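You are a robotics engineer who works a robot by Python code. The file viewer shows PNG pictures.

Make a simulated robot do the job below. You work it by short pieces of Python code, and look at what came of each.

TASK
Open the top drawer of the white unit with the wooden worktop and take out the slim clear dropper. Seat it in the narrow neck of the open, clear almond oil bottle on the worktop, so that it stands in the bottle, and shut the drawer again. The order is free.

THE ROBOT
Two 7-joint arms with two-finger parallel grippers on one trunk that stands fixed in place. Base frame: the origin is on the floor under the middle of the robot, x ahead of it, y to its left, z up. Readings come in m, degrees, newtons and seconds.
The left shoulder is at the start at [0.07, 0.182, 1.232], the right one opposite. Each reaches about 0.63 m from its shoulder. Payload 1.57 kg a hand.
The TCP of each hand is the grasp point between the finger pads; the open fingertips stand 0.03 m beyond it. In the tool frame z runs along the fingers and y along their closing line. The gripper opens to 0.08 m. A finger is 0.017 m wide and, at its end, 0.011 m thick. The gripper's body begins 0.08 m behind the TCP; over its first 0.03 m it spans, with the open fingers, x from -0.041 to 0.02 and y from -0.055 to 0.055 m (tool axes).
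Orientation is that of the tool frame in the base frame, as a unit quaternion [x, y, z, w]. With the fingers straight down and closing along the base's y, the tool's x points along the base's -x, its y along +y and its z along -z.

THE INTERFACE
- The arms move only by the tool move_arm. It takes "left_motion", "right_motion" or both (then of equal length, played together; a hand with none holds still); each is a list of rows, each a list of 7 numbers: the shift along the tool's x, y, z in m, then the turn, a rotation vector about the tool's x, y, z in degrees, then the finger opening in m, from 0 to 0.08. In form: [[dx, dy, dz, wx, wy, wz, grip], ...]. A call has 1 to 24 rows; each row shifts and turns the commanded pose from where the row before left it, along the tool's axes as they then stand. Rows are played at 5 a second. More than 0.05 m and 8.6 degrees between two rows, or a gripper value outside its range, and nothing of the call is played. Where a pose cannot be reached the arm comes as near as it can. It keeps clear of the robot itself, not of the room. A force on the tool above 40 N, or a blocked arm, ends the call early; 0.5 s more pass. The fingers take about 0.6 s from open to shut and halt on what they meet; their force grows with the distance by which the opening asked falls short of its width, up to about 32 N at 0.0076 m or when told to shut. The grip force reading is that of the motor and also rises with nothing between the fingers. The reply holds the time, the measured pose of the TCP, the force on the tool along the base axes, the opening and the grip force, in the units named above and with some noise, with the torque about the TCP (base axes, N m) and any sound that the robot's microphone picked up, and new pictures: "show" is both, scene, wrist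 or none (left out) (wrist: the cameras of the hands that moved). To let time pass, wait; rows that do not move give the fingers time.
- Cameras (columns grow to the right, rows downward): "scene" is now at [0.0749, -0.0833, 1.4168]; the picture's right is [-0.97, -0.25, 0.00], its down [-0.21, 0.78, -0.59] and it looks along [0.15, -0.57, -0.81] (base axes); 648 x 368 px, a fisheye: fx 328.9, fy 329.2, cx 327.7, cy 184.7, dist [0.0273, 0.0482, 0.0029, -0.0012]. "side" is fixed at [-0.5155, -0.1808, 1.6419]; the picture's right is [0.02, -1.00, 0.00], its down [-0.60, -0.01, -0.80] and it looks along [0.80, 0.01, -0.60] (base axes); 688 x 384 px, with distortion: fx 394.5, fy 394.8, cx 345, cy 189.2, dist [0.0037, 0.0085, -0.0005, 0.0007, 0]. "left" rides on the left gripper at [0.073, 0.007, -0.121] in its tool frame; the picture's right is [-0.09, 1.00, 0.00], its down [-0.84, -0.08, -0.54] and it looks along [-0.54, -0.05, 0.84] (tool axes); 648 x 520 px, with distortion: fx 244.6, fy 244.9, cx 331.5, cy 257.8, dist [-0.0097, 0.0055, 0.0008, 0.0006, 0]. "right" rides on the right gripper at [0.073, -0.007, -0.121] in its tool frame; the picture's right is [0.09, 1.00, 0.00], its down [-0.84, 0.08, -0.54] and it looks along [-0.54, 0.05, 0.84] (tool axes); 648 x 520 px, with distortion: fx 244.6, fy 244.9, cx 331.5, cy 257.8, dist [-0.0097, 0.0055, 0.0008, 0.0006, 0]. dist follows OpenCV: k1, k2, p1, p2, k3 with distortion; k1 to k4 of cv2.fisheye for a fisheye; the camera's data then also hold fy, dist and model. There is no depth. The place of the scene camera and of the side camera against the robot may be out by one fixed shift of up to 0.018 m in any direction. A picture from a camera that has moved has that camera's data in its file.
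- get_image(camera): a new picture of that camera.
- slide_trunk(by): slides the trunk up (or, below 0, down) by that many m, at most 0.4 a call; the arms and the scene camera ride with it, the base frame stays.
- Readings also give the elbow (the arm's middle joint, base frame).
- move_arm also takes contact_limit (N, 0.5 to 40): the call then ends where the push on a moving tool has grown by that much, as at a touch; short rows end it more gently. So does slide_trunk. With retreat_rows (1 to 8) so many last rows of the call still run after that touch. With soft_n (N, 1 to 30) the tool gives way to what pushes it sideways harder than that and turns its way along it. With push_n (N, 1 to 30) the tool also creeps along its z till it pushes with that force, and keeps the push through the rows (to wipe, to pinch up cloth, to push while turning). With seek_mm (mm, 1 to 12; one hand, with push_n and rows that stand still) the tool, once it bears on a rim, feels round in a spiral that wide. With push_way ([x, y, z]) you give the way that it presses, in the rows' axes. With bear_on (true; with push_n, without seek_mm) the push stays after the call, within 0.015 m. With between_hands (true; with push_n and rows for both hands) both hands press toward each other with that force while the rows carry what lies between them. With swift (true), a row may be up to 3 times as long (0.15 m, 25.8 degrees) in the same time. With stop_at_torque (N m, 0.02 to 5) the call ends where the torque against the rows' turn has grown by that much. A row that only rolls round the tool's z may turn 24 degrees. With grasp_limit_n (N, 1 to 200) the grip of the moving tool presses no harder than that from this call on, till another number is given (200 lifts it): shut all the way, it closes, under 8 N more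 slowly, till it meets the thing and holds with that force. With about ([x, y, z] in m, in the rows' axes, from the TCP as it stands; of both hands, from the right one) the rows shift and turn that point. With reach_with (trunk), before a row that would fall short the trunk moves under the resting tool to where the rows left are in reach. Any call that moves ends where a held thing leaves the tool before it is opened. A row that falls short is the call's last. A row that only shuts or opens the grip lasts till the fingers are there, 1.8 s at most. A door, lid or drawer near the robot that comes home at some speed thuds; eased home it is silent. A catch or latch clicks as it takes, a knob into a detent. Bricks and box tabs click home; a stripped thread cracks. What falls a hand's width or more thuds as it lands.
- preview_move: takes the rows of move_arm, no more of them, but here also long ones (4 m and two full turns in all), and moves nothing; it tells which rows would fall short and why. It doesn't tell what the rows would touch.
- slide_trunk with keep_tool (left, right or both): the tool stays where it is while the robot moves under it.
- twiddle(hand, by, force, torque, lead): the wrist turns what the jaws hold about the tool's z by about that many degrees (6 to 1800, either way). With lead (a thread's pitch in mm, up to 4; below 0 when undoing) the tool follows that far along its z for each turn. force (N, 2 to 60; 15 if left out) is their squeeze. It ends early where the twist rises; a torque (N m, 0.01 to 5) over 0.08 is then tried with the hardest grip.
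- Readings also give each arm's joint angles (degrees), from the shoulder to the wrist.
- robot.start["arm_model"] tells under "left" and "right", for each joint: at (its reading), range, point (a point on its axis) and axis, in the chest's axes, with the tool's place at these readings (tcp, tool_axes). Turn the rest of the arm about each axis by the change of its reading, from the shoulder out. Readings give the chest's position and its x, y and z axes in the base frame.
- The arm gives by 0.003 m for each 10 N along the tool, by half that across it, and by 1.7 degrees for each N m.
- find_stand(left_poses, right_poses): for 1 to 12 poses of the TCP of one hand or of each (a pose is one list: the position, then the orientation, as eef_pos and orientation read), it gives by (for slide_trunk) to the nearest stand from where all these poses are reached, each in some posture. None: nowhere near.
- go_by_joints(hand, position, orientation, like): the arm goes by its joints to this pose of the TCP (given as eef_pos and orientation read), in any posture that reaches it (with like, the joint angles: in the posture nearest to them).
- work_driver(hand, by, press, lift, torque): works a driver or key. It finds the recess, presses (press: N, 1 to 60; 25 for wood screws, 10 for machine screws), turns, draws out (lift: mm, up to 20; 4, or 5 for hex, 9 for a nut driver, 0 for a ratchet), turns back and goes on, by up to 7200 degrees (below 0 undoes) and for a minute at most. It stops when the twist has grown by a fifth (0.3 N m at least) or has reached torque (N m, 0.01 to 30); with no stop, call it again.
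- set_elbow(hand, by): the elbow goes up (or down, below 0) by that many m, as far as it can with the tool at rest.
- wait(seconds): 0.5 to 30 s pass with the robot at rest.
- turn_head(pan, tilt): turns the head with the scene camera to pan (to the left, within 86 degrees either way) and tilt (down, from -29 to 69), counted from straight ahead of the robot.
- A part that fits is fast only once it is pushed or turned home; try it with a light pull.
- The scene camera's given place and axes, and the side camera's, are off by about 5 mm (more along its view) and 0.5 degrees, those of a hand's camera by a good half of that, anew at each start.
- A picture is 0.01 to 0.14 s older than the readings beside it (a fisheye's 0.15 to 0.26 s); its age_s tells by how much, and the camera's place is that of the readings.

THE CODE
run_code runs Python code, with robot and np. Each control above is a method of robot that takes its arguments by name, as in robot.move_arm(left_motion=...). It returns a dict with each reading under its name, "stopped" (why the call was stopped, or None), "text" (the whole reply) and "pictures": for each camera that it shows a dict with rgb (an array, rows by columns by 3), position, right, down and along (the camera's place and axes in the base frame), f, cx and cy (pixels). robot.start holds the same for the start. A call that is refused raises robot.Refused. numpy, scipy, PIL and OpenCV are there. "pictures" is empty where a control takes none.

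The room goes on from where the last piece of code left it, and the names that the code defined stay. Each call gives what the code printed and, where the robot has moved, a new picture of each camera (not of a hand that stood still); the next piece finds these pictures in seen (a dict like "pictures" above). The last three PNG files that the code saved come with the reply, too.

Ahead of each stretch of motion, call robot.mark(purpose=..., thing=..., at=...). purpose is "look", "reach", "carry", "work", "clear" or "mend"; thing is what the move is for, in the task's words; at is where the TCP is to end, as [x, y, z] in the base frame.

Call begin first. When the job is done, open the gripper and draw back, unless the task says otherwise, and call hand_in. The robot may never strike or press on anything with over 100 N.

Request:
begin()

```text
The code runs in /workdir/runs/start0.
t: 0.0
left_eef_pos: [0.3463, 0.2524, 1.2362]
left_orientation: [-0.001, 1.0, 0.0, 0.0]
left_wrist_force: [0.6, -0.2, -0.4]
left_wrist_torque: [-0.02, -0.01, 0.0]
left_finger_gap: 0.0799
left_gripper_force: 0.0
left_joint angles: [139.0, 47.6, -107.9, 78.1, -61.7, 115.3, -148.3]
left_elbow: [0.1819, 0.3278, 1.3527]
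right_eef_pos: [0.2669, -0.3691, 1.2829]
right_orientation: [-0.001, 1.0, -0.001, 0.001]
right_wrist_force: [-0.5, -1.4, -0.1]
right_wrist_torque: [-0.01, 0.01, -0.01]
right_finger_gap: 0.0799
right_gripper_force: 0.1
right_joint angles: [136.4, -1.6, 78.4, 67.2, 48.0, 115.1, 99.6]
right_elbow: [0.2185, -0.2003, 1.3948]
trunk travel left (down, up): [-0.87, 0.07]
chest position: [0.0025, -0.0008, 1.2321]
chest axes: [[1.0, 0.0004, -0.0022], [-0.0004, 1.0, 0.0001], [0.0022, -0.0001, 1.0]]
head pan, tilt: [-75.4, 53.9]
at 0 s; pictures: scene, right, left, side
```

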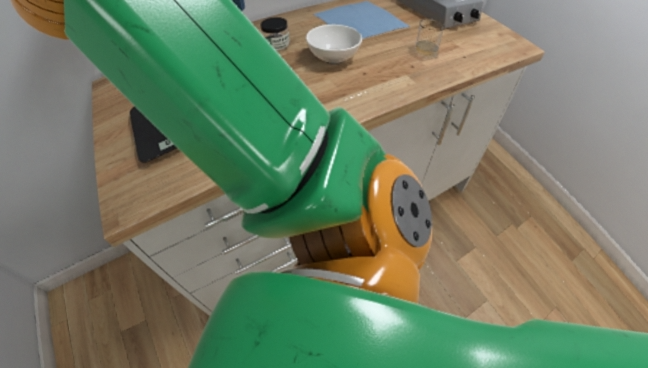

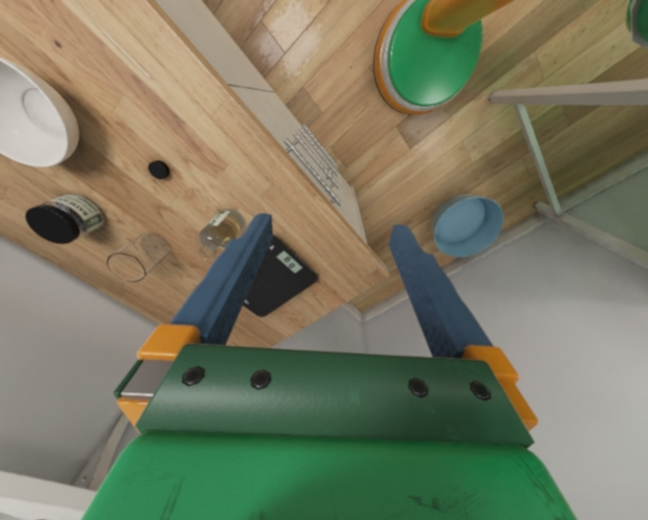

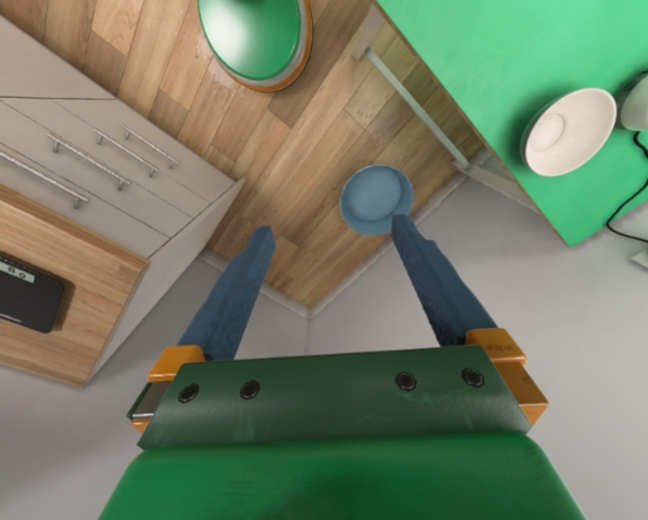

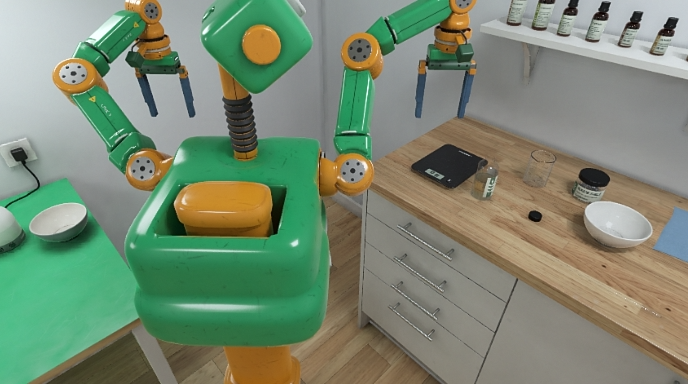

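```python
import cv2, json
from PIL import Image
S=robot.start
print(S.keys())
for k,p in S['pictures'].items():
    print(k,{a:(b if a!='rgb' else b.shape) for a,b in p.items()})
print(S['arm_model'])
def save(p,name,box=None,s=3):
    im=p['rgb'] if isinstance(p,dict) else p
    if box: im=im[box[1]:box[3],box[0]:box[2]]
    im=cv2.resize(np.ascontiguousarray(im),None,fx=s,fy=s,interpolation=cv2.INTER_CUBIC)
    Image.fromarray(im).save(name)
P0=S['pictures']
save(P0['side'],'a.png',(340,110,688,384),4)
save(P0['right'],'b.png',(80,90,420,350),4)
save(P0['left'],'c.png',(0,60,280,400),4)
```

```text
dict_keys(['stopped', 'text', 't', 'left_eef_pos', 'left_orientation', 'left_wrist_force', 'left_wrist_torque', 'left_finger_gap', 'left_gripper_force', 'left_joint angles', 'left_elbow', 'right_eef_pos', 'right_orientation', 'right_wrist_force', 'right_wrist_torque', 'right_finger_gap', 'right_gripper_force', 'right_joint angles', 'right_elbow', 'trunk travel left (down, up)', 'chest position', 'chest axes', 'head pan, tilt', 'pictures', 'arm_model'])
scene {'position': array([ 0.0749, -0.0833,  1.4168]), 'right': array([-0.9675, -0.2529,  0.0021]), 'down': array([-0.2057,  0.7818, -0.5886]), 'along': array([ 0.1472, -0.5699, -0.8084]), 'f': 328.9, 'cx': 327.7, 'cy': 184.7, 'fy': 329.2, 'dist': array([ 0.0273,  0.0482,  0.0029, -0.0012]), 'model': 'fisheye', 'age_s': 0.18, 'rgb': (368, 648, 3)}
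right {'position': array([ 0.1946, -0.3755,  1.4038]), 'right': array([-0.0932,  0.9957, -0.0043]), 'down': array([0.8371, 0.0807, 0.5411]), 'along': array([ 0.5391,  0.0469, -0.841 ]), 'f': 244.6, 'cx': 331.5, 'cy': 257.8, 'fy': 244.9, 'dist': array([-0.0097,  0.0055,  0.0008,  0.0006,  0.    ]), 'model': 'radial', 'age_s': 0.04, 'rgb': (520, 648, 3)}
left {'position': array([0.2736, 0.261 , 1.3579]), 'right': array([ 9.250e-02,  9.957e-01, -7.000e-04]), 'down': array([ 0.8368, -0.0773,  0.542 ]), 'along': array([ 0.5396, -0.0507, -0.8404]), 'f': 244.6, 'cx': 331.5, 'cy': 257.8, 'fy': 244.9, 'dist': array([-0.0097,  0.0055,  0.0008,  0.0006,  0.    ]), 'model': 'radial', 'age_s': 0.02, 'rgb': (520, 648, 3)}
side {'position': array([-0.5155, -0.1808,  1.6419]), 'right': array([ 0.0173, -0.9999,  0.    ]), 'down': array([-0.6027, -0.0104, -0.7979]), 'along': array([ 0.7978,  0.0138, -0.6028]), 'f': 394.5, 'cx': 345.0, 'cy': 189.2, 'fy': 394.8, 'dist': array([ 0.0037,  0.0085, -0.0005,  0.0007,  0.    ]), 'model': 'radial', 'age_s': 0.093, 'rgb': (384, 688, 3)}
{'left': {'at': [139.02, 47.62, -107.85, 78.1, -61.65, 115.25, -148.29], 'range': [[-66.0, 170.0], [-23.0, 147.0], [-147.0, 147.0], [2.0, 144.0], [-164.0, 164.0], [-115.0, 115.0], [-172.0, 172.0]], 'point': [[0.0673, 0.1299, -0.0001], [0.0673, 0.1821, -0.0001], [0.0962, 0.2305, 0.0333], [0.179, 0.3291, 0.1187], [0.235, 0.3176, 0.156], [0.3403, 0.2524, 0.2149], [0.3405, 0.2524, 0.1599]], 'axis': [[0.0, -1.0, 0.0001], [-0.7564, 0.0001, 0.6541], [-0.4408, -0.7388, -0.5098], [0.5719, 0.2065, -0.7939], [-0.7679, 0.4753, -0.4295], [0.5256, 0.8507, 0.0019], [-0.0037, 0.0001, 1.0]], 'slides': [False, False, False, False, False, False, False], 'tcp': [0.3411, 0.2524, 0.0049], 'tool_axes': [[-1.0, -0.0001, -0.0037], [-0.0001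, 1.0, -0.0001], [0.0037, -0.0001, -1.0]]}, 'right': {'at': [136.42, -1.59, 78.43, 67.16, 48.05, 115.11, 99.61], 'range': [[-66.0, 170.0], [-23.0, 147.0], [-147.0, 147.0], [2.0, 144.0], [-164.0, 164.0], [-115.0, 115.0], [-172.0, 172.0]], 'point': [[0.0673, -0.1297, 0.0], [0.0673, -0.1819, 0.0], [0.1123, -0.1801, 0.0475], [0.2146, -0.1978, 0.162], [0.2395, -0.2462, 0.2031], [0.2601, -0.3685, 0.2617], [0.2603, -0.3686, 0.2067]], 'axis': [[0.0, -1.0, 0.0001], [0.726, -0.0001, -0.6877], [0.6875, 0.0278, 0.7257], [0.715, -0.2006, -0.6697], [0.1498, -0.8918, 0.427], [0.9858, 0.1676, 0.0042], [0.0046, -0.0022, -1.0]], 'slides': [False, False, False, False, False, False, False], 'tcp': [0.261, -0.369, 0.0517], 'tool_axes': [[-1.0, -0.0007, -0.0046], [-0.0006, 1.0, -0.0022], [0.0046, -0.0022, -1.0]]}}
at 0 s; pictures: a.png, b.png, c.png
```

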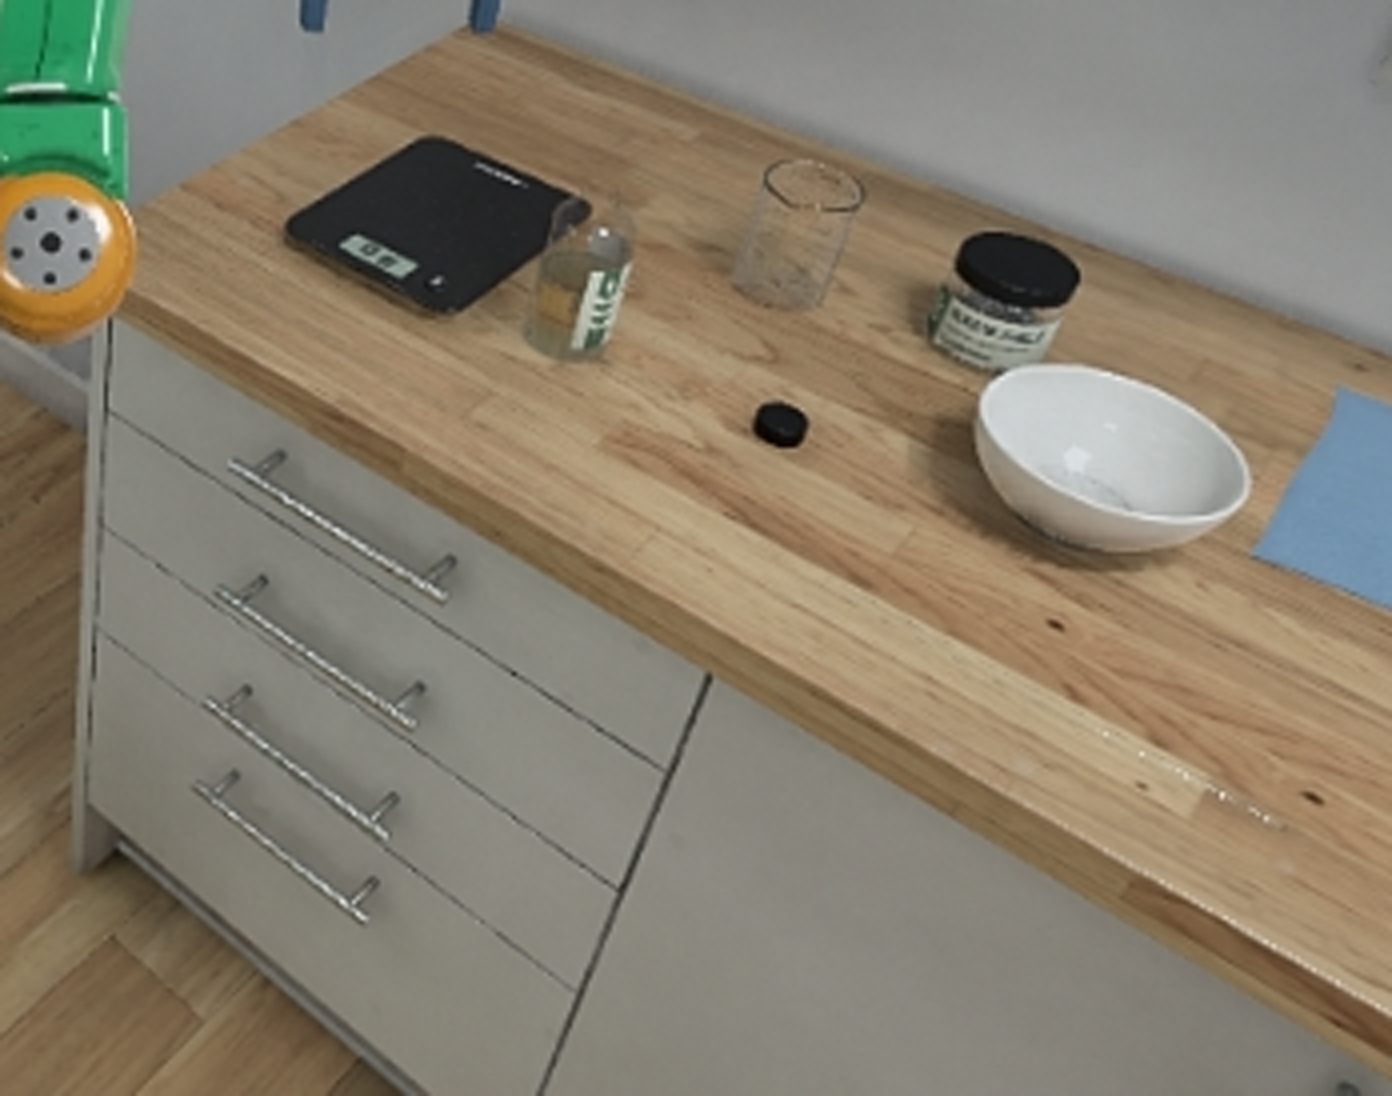

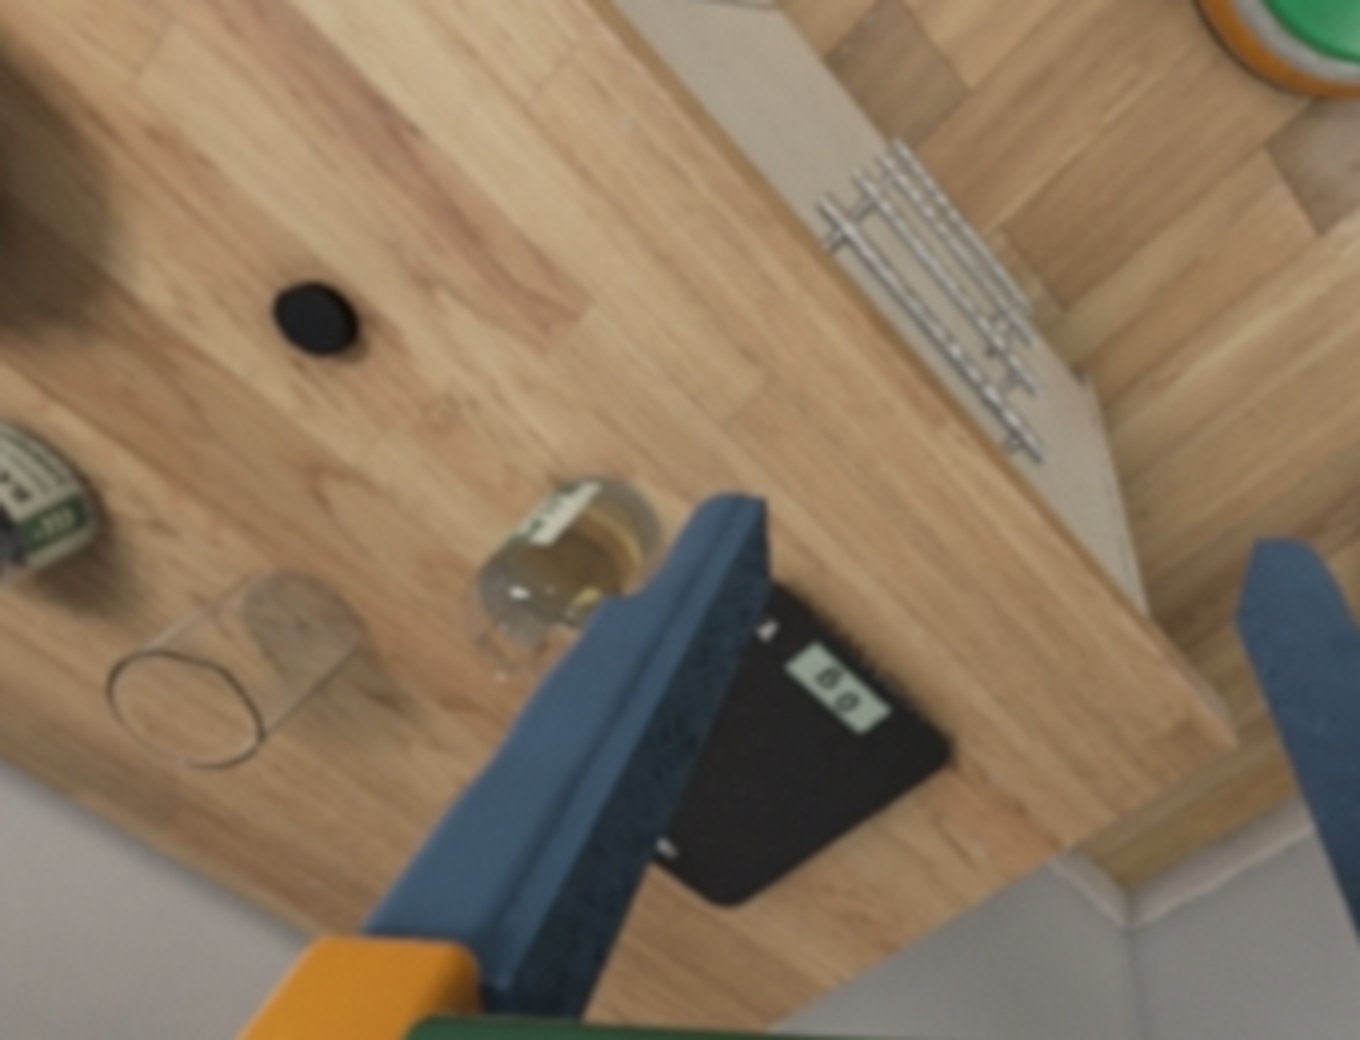

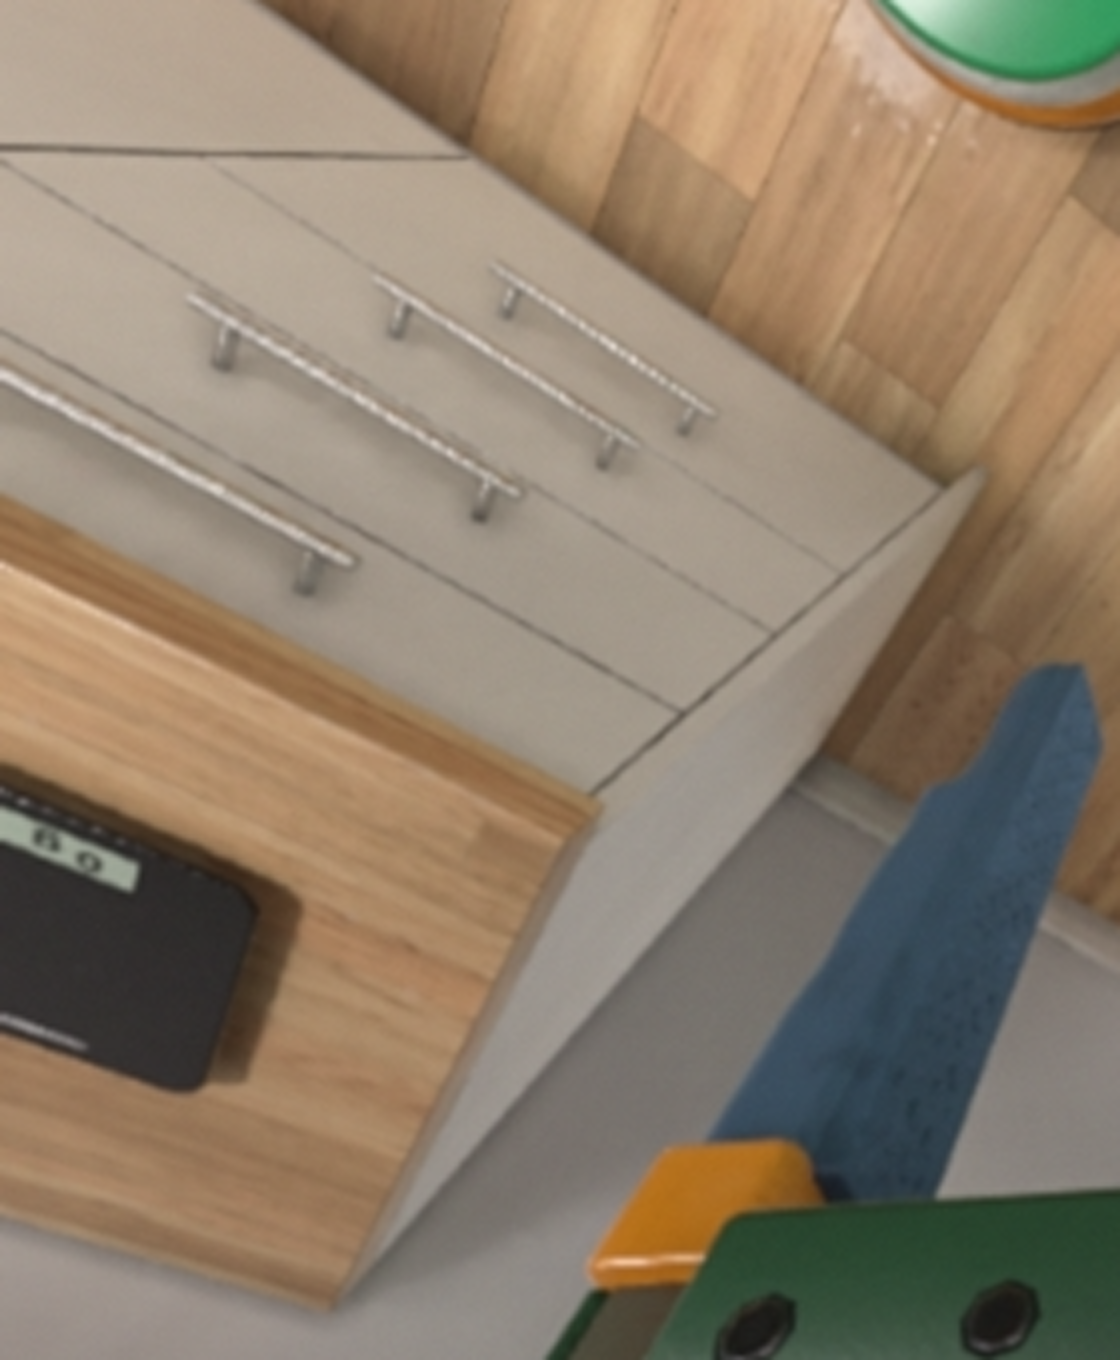

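```python
from scipy.spatial.transform import Rotation as Rot
def K_(p): return np.array([[p['f'],0,p['cx']],[0,p.get('fy',p['f']),p['cy']],[0,0,1.]])
def Rm(p): return np.array([p['right'],p['down'],p['along']]).T
def ray(p,uv):
    pt=np.array([[uv]],float)
    if p.get('model')=='fisheye': n=cv2.fisheye.undistortPoints(pt,K_(p),np.array(p['dist'],float))
    else: n=cv2.undistortPoints(pt,K_(p),np.array(p['dist'],float))
    d=Rm(p)@np.array([n[0,0,0],n[0,0,1],1.]); return np.array(p['position']),d/np.linalg.norm(d)
def proj(p,X):
    X=np.atleast_2d(np.array(X,float)); c=(X-p['position'])@np.linalg.inv(Rm(p)).T
    if p.get('model')=='fisheye': uv,_=cv2.fisheye.projectPoints(c[None],np.zeros(3),np.zeros(3),K_(p),np.array(p['dist'],float))
    else: uv,_=cv2.projectPoints(c,np.zeros(3),np.zeros(3),K_(p),np.array(p['dist'],float))
    return uv.reshape(-1,2)
def tri(*obs):
    A=np.zeros((3,3));b=np.zeros(3);rs=[]
    for p,uv in obs:
        o,d=ray(p,uv);M=np.eye(3)-np.outer(d,d);A+=M;b+=M@o;rs.append((o,M))
    X=np.linalg.solve(A,b)
    return X.round(4),[round(float(np.linalg.norm(M@(X-o))),4) for o,M in rs]
def onz(p,uv,z):
    o,d=ray(p,uv); return (o+d*(z-o[2])/d[2]).round(4)
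def un(box,s,u,v): return (box[0]+(u+.5)/s-.5, box[1]+(v+.5)/s-.5)
A=lambda u,v:(P0['side'],un((340,110),4,u,v))
B=lambda u,v:(P0['right'],un((80,90),4,u,v))
C=lambda u,v:(P0['left'],un((0,60),4,u,v))
print('h1 left end',tri(A(230,462),B(1041,461),C(355,563)))
print('h1 right end',tri(A(446,600),B(821,203)))
print('h2 left end',tri(A(218,589),B(1035,390),C(522,493)))
print('h2 right end',tri(A(415,725),B(858,175),C(189,297)))
print('h1 post left base',tri(A(280,455),C(303,590)))
print('corner',tri(B(1238,745),C(590,835)))
print('back corner',tri(A(480,20),C(330,1310)))
print('cap',tri(A(781,417),B(313,320)))
print('scale disp',tri(A(378,258),B(838,688)))
print('bottle base',tri(A(567,330),B(608,530)))
print('bottle neck',tri(A(600,198),B(508,650)))
save(P0['side'],'a.png',(460,140,520,210),14)
save(P0['right'],'b.png',(185,195,265,275),12)
save(P0['scene'],'c.png',None,2)
```

```text
h1 left end (array([ 0.4182, -0.3331,  0.7971]), [0.0032, 0.0024, 0.0013])
h1 right end (array([ 0.2811, -0.4764,  0.7877]), [0.0012, 0.0012])
h2 left end (array([ 0.4168, -0.3343,  0.6526]), [0.0031, 0.0024, 0.001])
h2 right end (array([ 0.2771, -0.4737,  0.6566]), [0.0037, 0.0022, 0.0028])
h1 post left base (array([ 0.4286, -0.3721,  0.7978]), [0.0029, 0.0029])
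corner (array([ 0.5588, -0.1944,  0.8982]), [0.0006, 0.0006])
back corner (array([ 0.9828, -0.6293,  0.909 ]), [0.006, 0.006])
cap (array([ 0.3361, -0.6992,  0.9191]), [0.001, 0.001])
scale disp (array([ 0.5257, -0.4479,  0.9193]), [0.0001, 0.0001])
bottle base (array([ 0.4356, -0.5741,  0.9173]), [0.0012, 0.0012])
bottle neck (array([ 0.4427, -0.5779,  1.031 ]), [0.001, 0.001])
at 0 s; pictures: a.png, b.png, c.png
```

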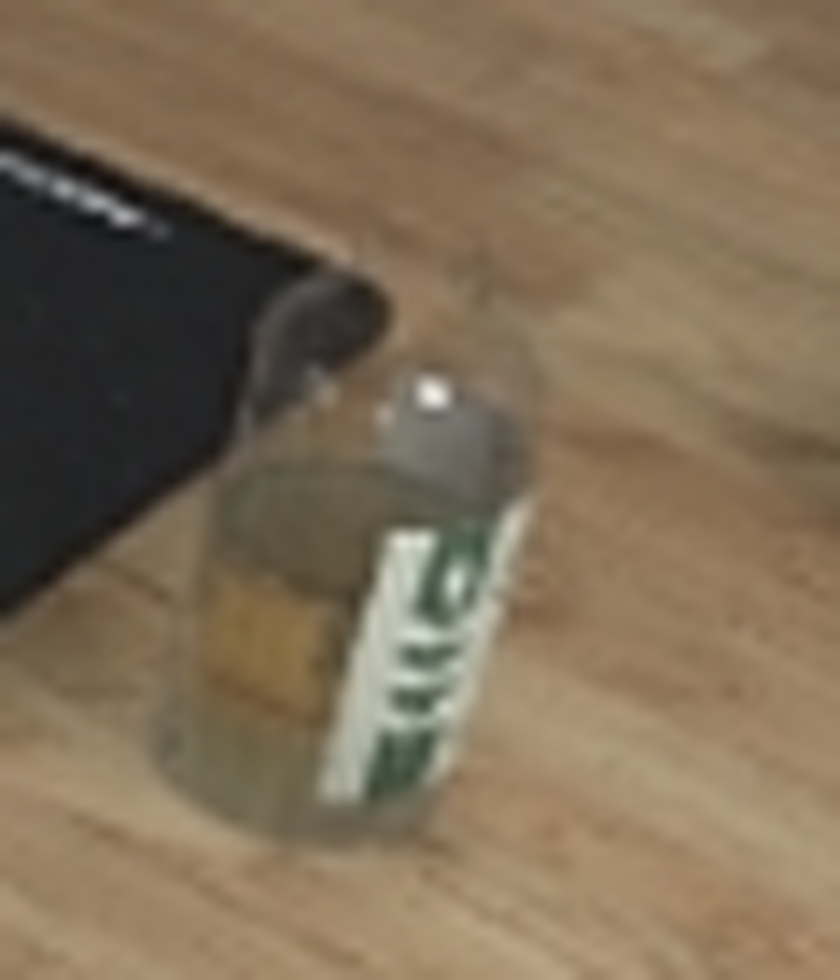

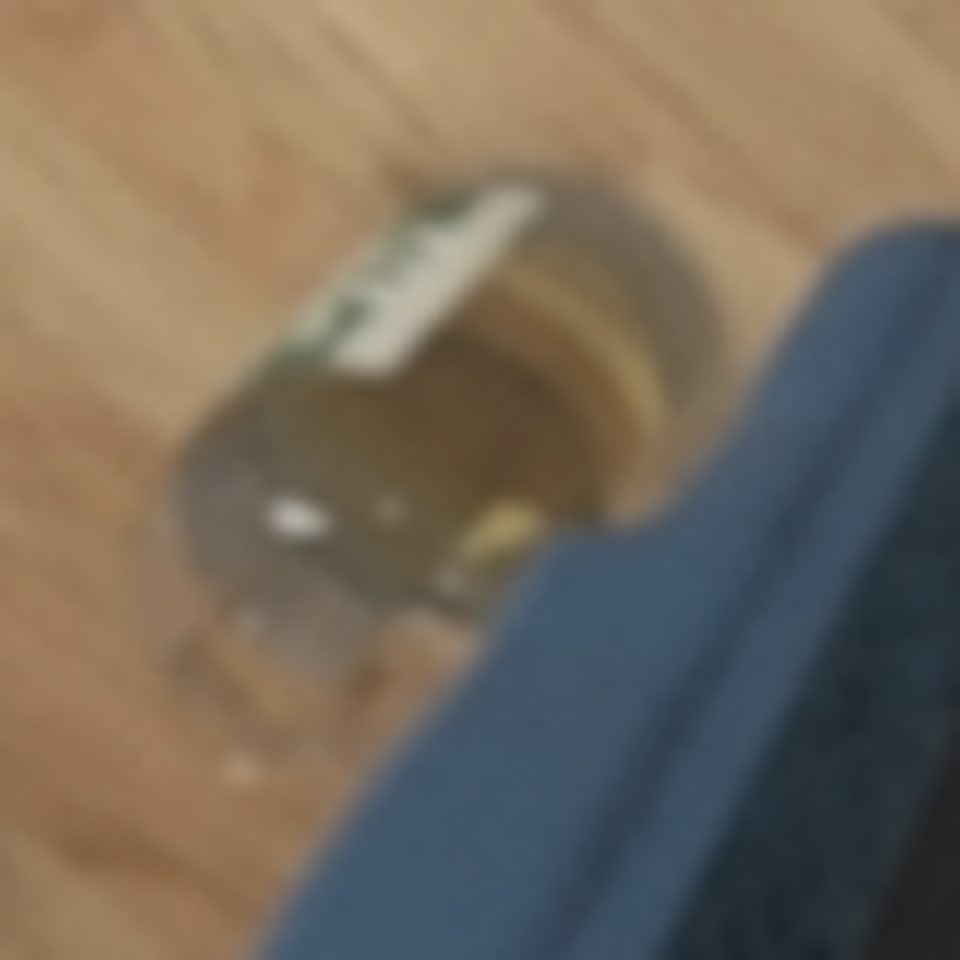

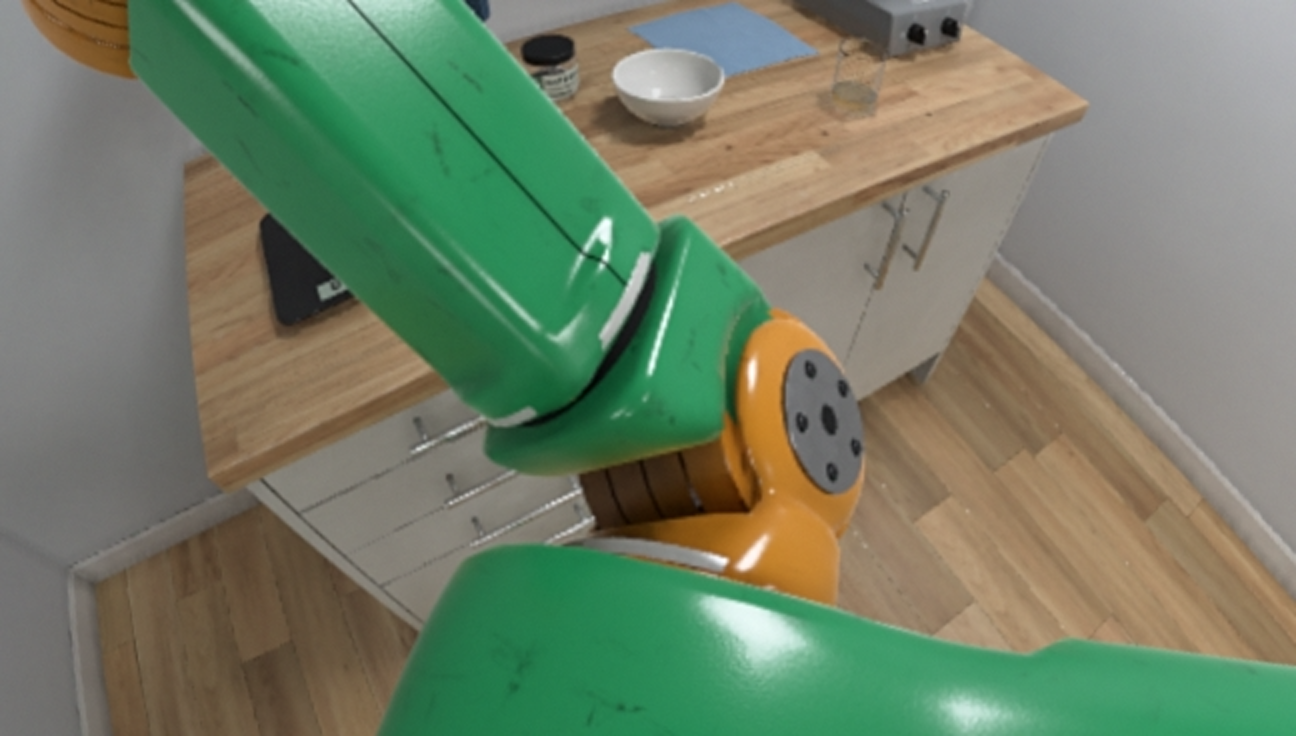

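```python
def avg(cam,n=8):
    ps=[robot.get_image(camera=cam) for i in range(n)]
    ps=[r['pictures'][cam] for r in ps]
    p=dict(ps[-1]); f=np.mean([q['rgb'].astype(np.float32) for q in ps],0)
    p['f32']=f; p['rgb']=f.round().astype(np.uint8)
    for k in ['position','right','down','along']: p[k]=np.mean([q[k] for q in ps],0)
    return p
def enh(p,name,box,s=8,sharp=1.0,lo=0.5,hi=99.5,pts=None,lines=None):
    im=p.get('f32',p['rgb']).astype(np.float32)
    im=im+sharp*(im-cv2.GaussianBlur(im,(0,0),1.5))
    im=im[box[1]:box[3],box[0]:box[2]]
    a,b=np.percentile(im,lo),np.percentile(im,hi)
    im=cv2.resize(np.ascontiguousarray((im-a)/(b-a)*255),None,fx=s,fy=s,interpolation=cv2.INTER_CUBIC).clip(0,255).astype(np.uint8)
    tf=lambda X:((proj(p,X)-box[:2]+.5)*s-.5)
    if pts is not None:
        for u,v in tf(pts): cv2.circle(im,(int(round(u)),int(round(v))),2,(255,0,0),-1)
    if lines is not None:
        for L in lines: cv2.polylines(im,[tf(L).round().astype(np.int32)],False,(0,255,255),1,cv2.LINE_AA)
    Image.fromarray(im).save(name)
Q0={c:avg(c,10) for c in ['side','right','left','scene']}
enh(Q0['side'],'a.png',(460,140,520,210),14)
enh(Q0['right'],'b.png',(185,195,265,275),12)
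enh(Q0['side'],'c.png',(0,0,688,384),2,0.5)
print(robot.get_image(camera='side')['text'])
```

```text
taken
at 0 s; pictures: a.png, b.png, c.png
```

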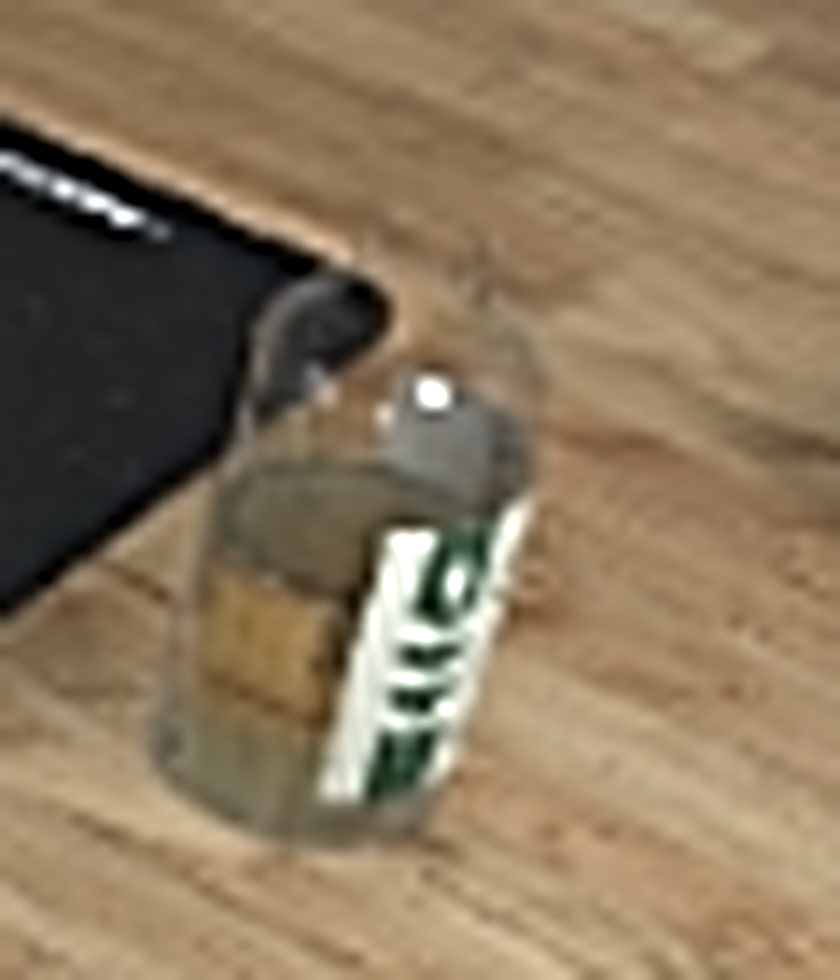

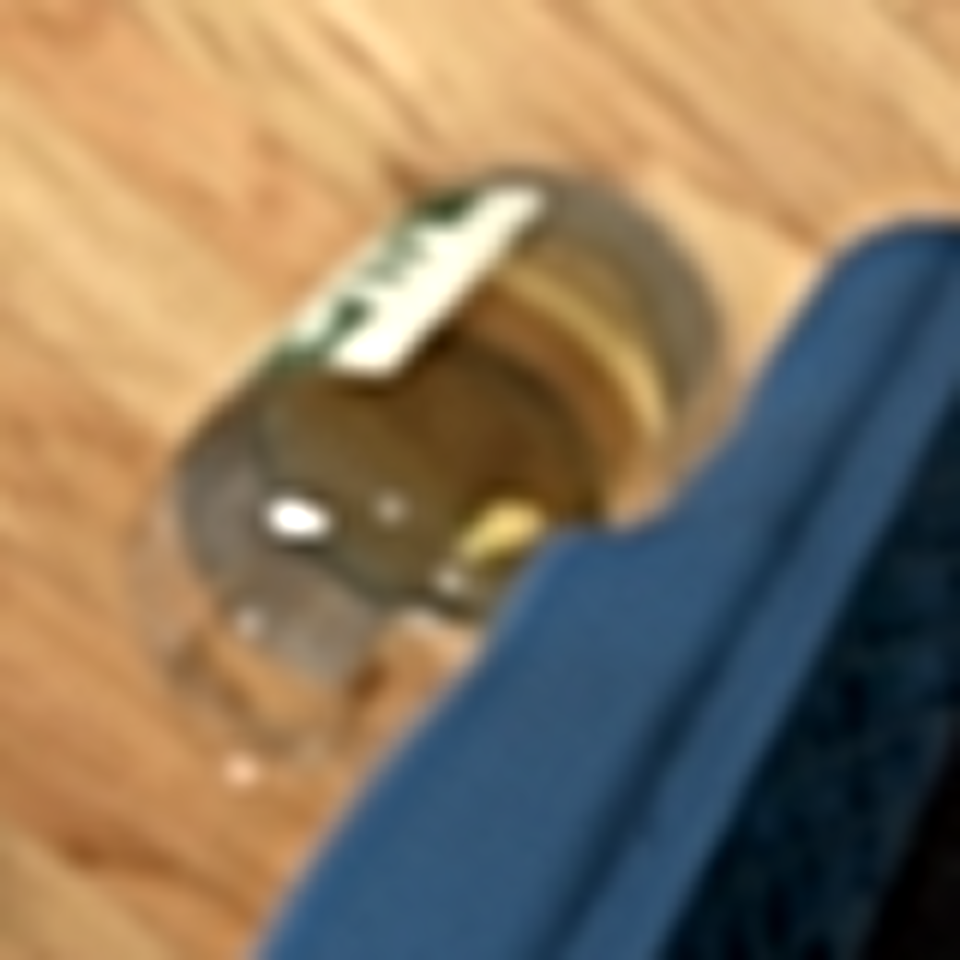

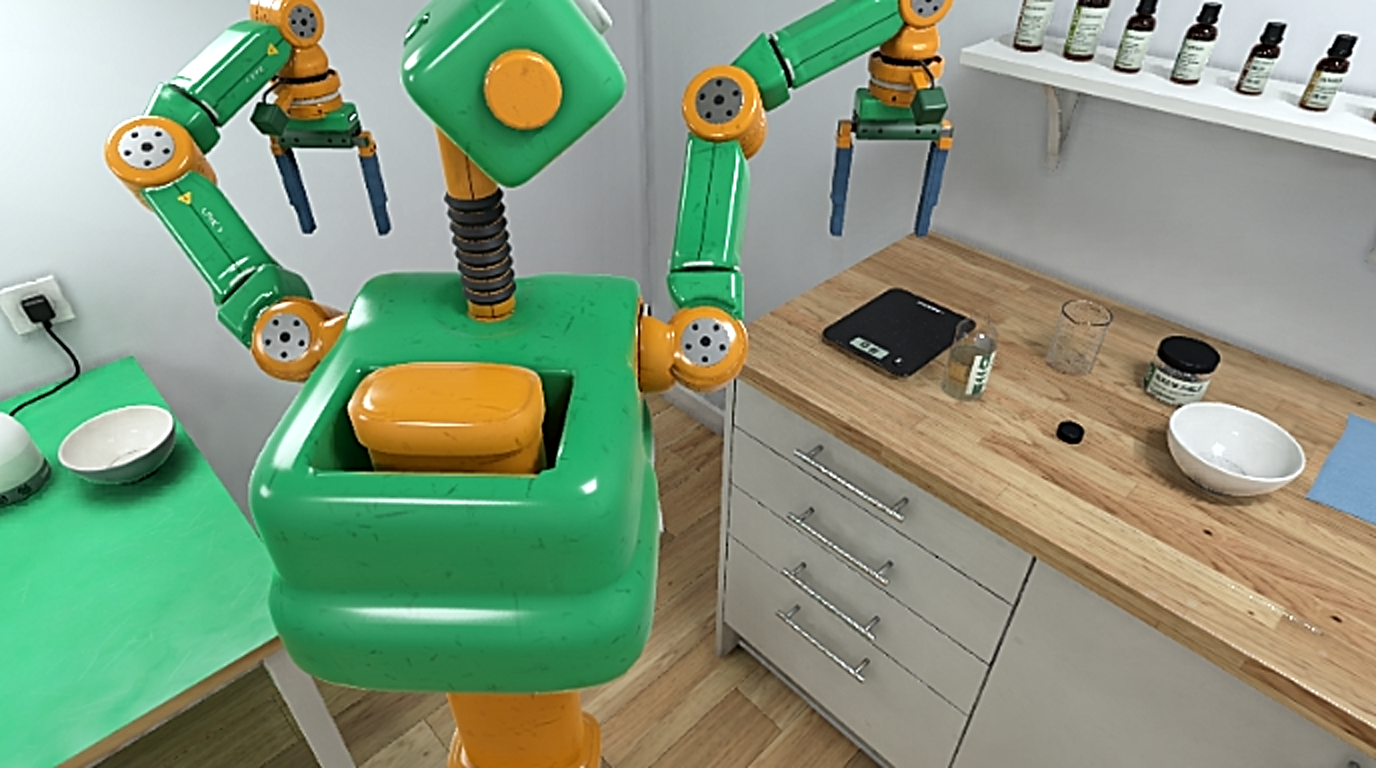

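```python
D=lambda u,v:(P0['side'],un((0,0),2,u,v))
E=lambda u,v:(P0['scene'],un((0,0),2,u,v))
print('corner top',tri(B(1236,745),C(588,838),E(211,475)))
print('h1 left end',tri(A(230,462),B(1041,461),C(355,563),E(413,449)))
print('h2 left end',tri(A(218,589),B(1035,390),C(522,493),E(446,505)))
print('h3 L',tri(A(206,700),C(637,444)),'R',tri(A(387,836),C(376,281)))
print('h4 L',tri(A(195,785),C(716,414)),'R',tri(A(367,922),C(493,266)))
print('h2 posts',tri(A(263,580),C(481,515)),tri(A(420,686),C(223,366)))
print('gap1 left',tri(A(106,409),C(682,713),E(302,514)))
print('gap2 left',tri(A(101,525),C(773,634),E(349,556)), 'right',tri(A(620,890),C(-15,148)))
print('gap3 right',tri(A(579,992),C(198,152)))
for z in [0.90,0.91]:
    a=onz(*E(211,475),z);b=onz(*E(1087,104),z);c=onz(*A(1390,1013),z);d=onz(*A(140,295),z)
    print(a,b,c,d,np.degrees(np.arctan2(*(a-b)[[1,0]])),np.degrees(np.arctan2(*(d-c)[[1,0]])))
    e=onz(*C(0,565),z);f=onz(*C(588,838),z);print(e,f,np.degrees(np.arctan2(*(f-e)[[1,0]])))
for z in [0.79,0.8]:
    for a,b in [(A(230,462),A(446,600)),(B(1041,461),B(821,203)),(C(355,563),C(0,375))]:
        a=onz(*a,z);b=onz(*b,z);print(a,b,np.degrees(np.arctan2(*(a-b)[[1,0]])))
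# fingertips vs. side camera
for h in ['left','right']:
    R=Rot.from_quat(S[h+'_orientation']).as_matrix();p=np.array(S[h+'_eef_pos'])
    print(h,(proj(P0['side'],[p+R@[0,s*0.045,0.03] for s in (1,-1)])+.5)*2-.5)
AM=S['arm_model']
def fk(q,zc,h='right'):
    m=AM[h];R=np.eye(3);t=np.zeros(3);pts=[]
    for i in range(7):
        a=np.array(m['axis'][i]);a/=np.linalg.norm(a);c=np.array(m['point'][i])
        Ri=Rot.from_rotvec(a*np.radians(q[i]-m['at'][i])).as_matrix()
        pts.append(R@c+t)
        t=R@(c-Ri@c)+t;R=R@Ri
    Cx=np.array(S['chest axes']).T;o=np.array([0.0025,-0.0008,zc])
    return Cx@(R@m['tcp']+t)+o, Cx@R@np.array(m['tool_axes']).T, np.array(pts)@Cx.T+o
print(fk(S['right_joint angles'],1.2321))
print(fk([0]*7,1.2321))
```

```text
corner top (array([ 0.5597, -0.2011,  0.9004]), [0.005, 0.0051, 0.009])
h1 left end (array([ 0.4181, -0.3356,  0.7992]), [0.0063, 0.0004, 0.0022, 0.0083])
h2 left end (array([ 0.4176, -0.3361,  0.6542]), [0.0053, 0.0017, 0.0015, 0.0069])
h3 L (array([ 0.4141, -0.3321,  0.5142]), [0.0024, 0.0024]) R (array([ 0.2775, -0.4726,  0.5139]), [0.0046, 0.0046])
h4 L (array([ 0.4152, -0.331 ,  0.3904]), [0.0032, 0.0032]) R (array([ 0.2769, -0.4724,  0.3895]), [0.0045, 0.0045])
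h2 posts (array([ 0.4282, -0.3713,  0.6537]), [0.0016, 0.0016]) (array([ 0.3162, -0.4844,  0.6545]), [0.0026, 0.0026])
gap1 left (array([ 0.565 , -0.2431,  0.7258]), [0.0054, 0.0016, 0.0062])
gap2 left (array([ 0.5634, -0.2436,  0.583 ]), [0.0061, 0.0028, 0.0067]) right (array([ 0.1838, -0.6205,  0.5819]), [0.0019, 0.0019])
gap3 right (array([ 0.1827, -0.619 ,  0.4427]), [0.0023, 0.0023])
[ 0.5637 -0.2105  0.9   ] [-0.4366 -1.2234  0.9   ] [-0.0859 -0.8425  0.9   ] [ 0.4987 -0.2575  0.9   ] 45.35859199077672 45.01959499906952
[ 0.3769 -0.3955  0.9   ] [ 0.5589 -0.1945  0.9   ] 47.84002114878472
[ 0.5542 -0.208   0.91  ] [-0.4267 -1.2013  0.91  ] [-0.0917 -0.8335  0.91  ] [ 0.4851 -0.2565  0.91  ] 45.359871504017285 45.00993166561609
[ 0.3747 -0.3812  0.91  ] [ 0.5527 -0.1846  0.91  ] 47.84257072277204
[ 0.4245 -0.3312  0.79  ] [ 0.2791 -0.4744  0.79  ] 44.56324229590695
[ 0.4219 -0.3348  0.79  ] [ 0.2805 -0.4773  0.79  ] 45.22199733031597
[ 0.4197 -0.3423  0.79  ] [ 0.3033 -0.4647  0.79  ] 46.439289627882424
[ 0.4135 -0.3294  0.8   ] [ 0.2698 -0.471   0.8   ] 44.57827212033592
[ 0.4182 -0.3355  0.8   ] [ 0.2791 -0.4756  0.8   ] 45.205213232494444
[ 0.4171 -0.3317  0.8   ] [ 0.3028 -0.4519  0.8   ] 46.44125286264385
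left [[308.20030558 232.79801162]
 [382.24841939 233.4205518 ]]
right [[835.10584086 231.68301313]
 [918.48185884 232.0297412 ]]
(array([ 0.26350783, -0.36975645,  1.28313631]), array([[-1.00001225e+00, -8.14980542e-05,  1.45504566e-03],
       [-1.74639824e-04,  9.99999824e-01, -2.39327306e-03],
       [-1.45612788e-03, -2.39149459e-03, -1.00001150e+00]]), array([[ 0.06985188, -0.13047308,  1.23193897],
       [ 0.06987276, -0.18267308,  1.23193375],
       [ 0.11499286, -0.1808484 ,  1.27931895],
       [ 0.21758547, -0.19848979,  1.39356644],
       [ 0.24256801, -0.24690256,  1.43460144],
       [ 0.26326828, -0.36921591,  1.49313851],
       [ 0.26329533, -0.3693265 ,  1.43813804]]))
(array([ 0.06999405, -0.18278921,  0.60194297]), array([[-1.00001322e+00, -3.47140575e-04,  1.38149485e-04],
       [-4.36807677e-04,  1.00000262e+00, -4.08235211e-05],
       [-1.39630919e-04, -3.89911336e-05, -1.00001541e+00]]), array([[ 0.06985188, -0.13047308,  1.23193897],
       [ 0.06986918, -0.18267308,  1.23194276],
       [ 0.06987178, -0.182694  ,  1.16648659],
       [ 0.09229074, -0.18270383,  1.01356067],
       [ 0.06995857, -0.18270398,  0.9491163 ],
       [ 0.06994849, -0.18277038,  0.81194598],
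       [ 0.06998566, -0.18272388,  0.75694543]]))
at 0 s; pictures: none, as the robot has not moved
```

```python
from scipy.spatial.transform import Slerp
ang=np.radians(45.2)
U=np.array([np.cos(ang),np.sin(ang),0]);N=np.array([-np.sin(ang),np.cos(ang),0]);Z=np.array([0,0,1.])
H=np.array([0.349,-0.405,0.797])
def Rxz(x,z):
    z=np.array(z,float);z/=np.linalg.norm(z);x=np.array(x,float);x=x-z*(x@z);x/=np.linalg.norm(x)
    return np.array([x,np.cross(z,x),z]).T
def Rh(th,sg=-1): 
    t=np.radians(th);return Rxz(sg*U,-N*np.sin(t)-Z*np.cos(t))
def pose(r,h='right'): return np.array(r[h+'_eef_pos']),Rot.from_quat(r[h+'_orientation']).as_matrix()
def torows(p,R,seq):
    rows=[]
    for p2,R2,g in seq:
        rows.append([*map(float,R.T@(p2-p)),*map(float,Rot.from_matrix(R.T@R2).as_rotvec(degrees=True)),float(g)]);p,R=p2,R2
    return rows
def ease(n,k=3):
    w=np.array([min(1,(i+1)/(k+.5),(n-i)/(k+.5)) for i in range(n)]);return np.cumsum(w)/w.sum()
def line(p,R,g,p2,R2,g2,n,via=None,k=3):
    sl=Slerp([0,1],Rot.from_matrix([R,R2]));out=[]
    for s in ease(n,k).clip(0,1):
        if via is None: q=p+(p2-p)*s
        else:
            pts=[p,*[np.array(v) for v in via],p2]
            while len(pts)>1: pts=[a+(b-a)*s for a,b in zip(pts,pts[1:])]
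            q=pts[0]
        out.append((q,sl(s).as_matrix(),g+(g2-g)*s))
    return out
def chk(rows):
    a=np.array(rows);print(len(rows),'rows, max step',np.linalg.norm(a[:,:3],axis=1).max().round(4),np.linalg.norm(a[:,3:6],axis=1).max().round(2))
p0,R0=pose(S)
for off in [0,-0.04]:
  for th,th2 in [(45,45),(45,20),(60,60)]:
    G=H+U*off;Rg=Rh(th)
    seq=[(G-Rg[:,2]*0.09,Rg,0.04),(G,Rg,0.04)]+[(G+N*0.05*i,Rh(th+(th2-th)*i/6),0.01) for i in range(1,7)]
    r=robot.preview_move(right_motion=torows(p0,R0,seq));print(off,th,th2,r['text'])
print(r.keys())
for x in [-0.14,-0.17,-0.2]:
    o,d=ray(*D(460,690));print(o+d*(x-o[0])/d[0])
print(onz(*D(440,490),1.28),onz(*D(630,285),1.28))
```

```text
0 45 45 right hand would fall short: row 5, 6, 7, 8 (row 5: the arm would meet the robot's body; short by 0.037 m and 0.0 degrees; another posture of the arm reaches the last pose; with reach_with the robot looks for a place from which the rows are in reach)
0 45 20 right hand would fall short: row 5, 6, 7, 8 (row 5: the arm would meet the robot's body; short by 0.012 m and 1.0 degrees; another posture of the arm reaches the last pose; with reach_with the robot looks for a place from which the rows are in reach)
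0 60 60 right hand would fall short: row 1, 4, 5, 6, 7, 8 (row 1: joint 3, 4 at its end (1 is at the shoulder); short by 0.222 m and 37.0 degrees; another posture of the arm reaches the last pose; with reach_with the robot looks for a place from which the rows are in reach)
-0.04 45 45 right hand would fall short: row 5, 6, 7, 8 (row 5: the arm would meet the robot's body; short by 0.012 m and 0.0 degrees; another posture of the arm reaches the last pose; with reach_with the robot looks for a place from which the rows are in reach)
-0.04 45 20 right hand would fall short: row 6, 7, 8 (row 6: the arm would meet the robot's body; short by 0.027 m and 2.0 degrees; another posture of the arm reaches the last pose; with reach_with the robot looks for a place from which the rows are in reach)
-0.04 60 60 right hand would fall short: row 1, 2, 5, 6, 7, 8 (row 1: joint 4 at its end (1 is at the shoulder); short by 0.228 m and 38.0 degrees; another posture of the arm reaches the last pose; with reach_with the robot looks for a place from which the rows are in reach)
dict_keys(['stopped', 'text', 'right hand would fall short', 'pictures'])
[-0.14        0.0232731   1.02181203]
[-0.17        0.00696899  1.07135302]
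[-0.2        -0.00933512  1.120894  ]
[-0.1575 -0.0139  1.28  ] [ 0.103  -0.1155  1.28  ]
at 0 s; pictures: scene, side
```

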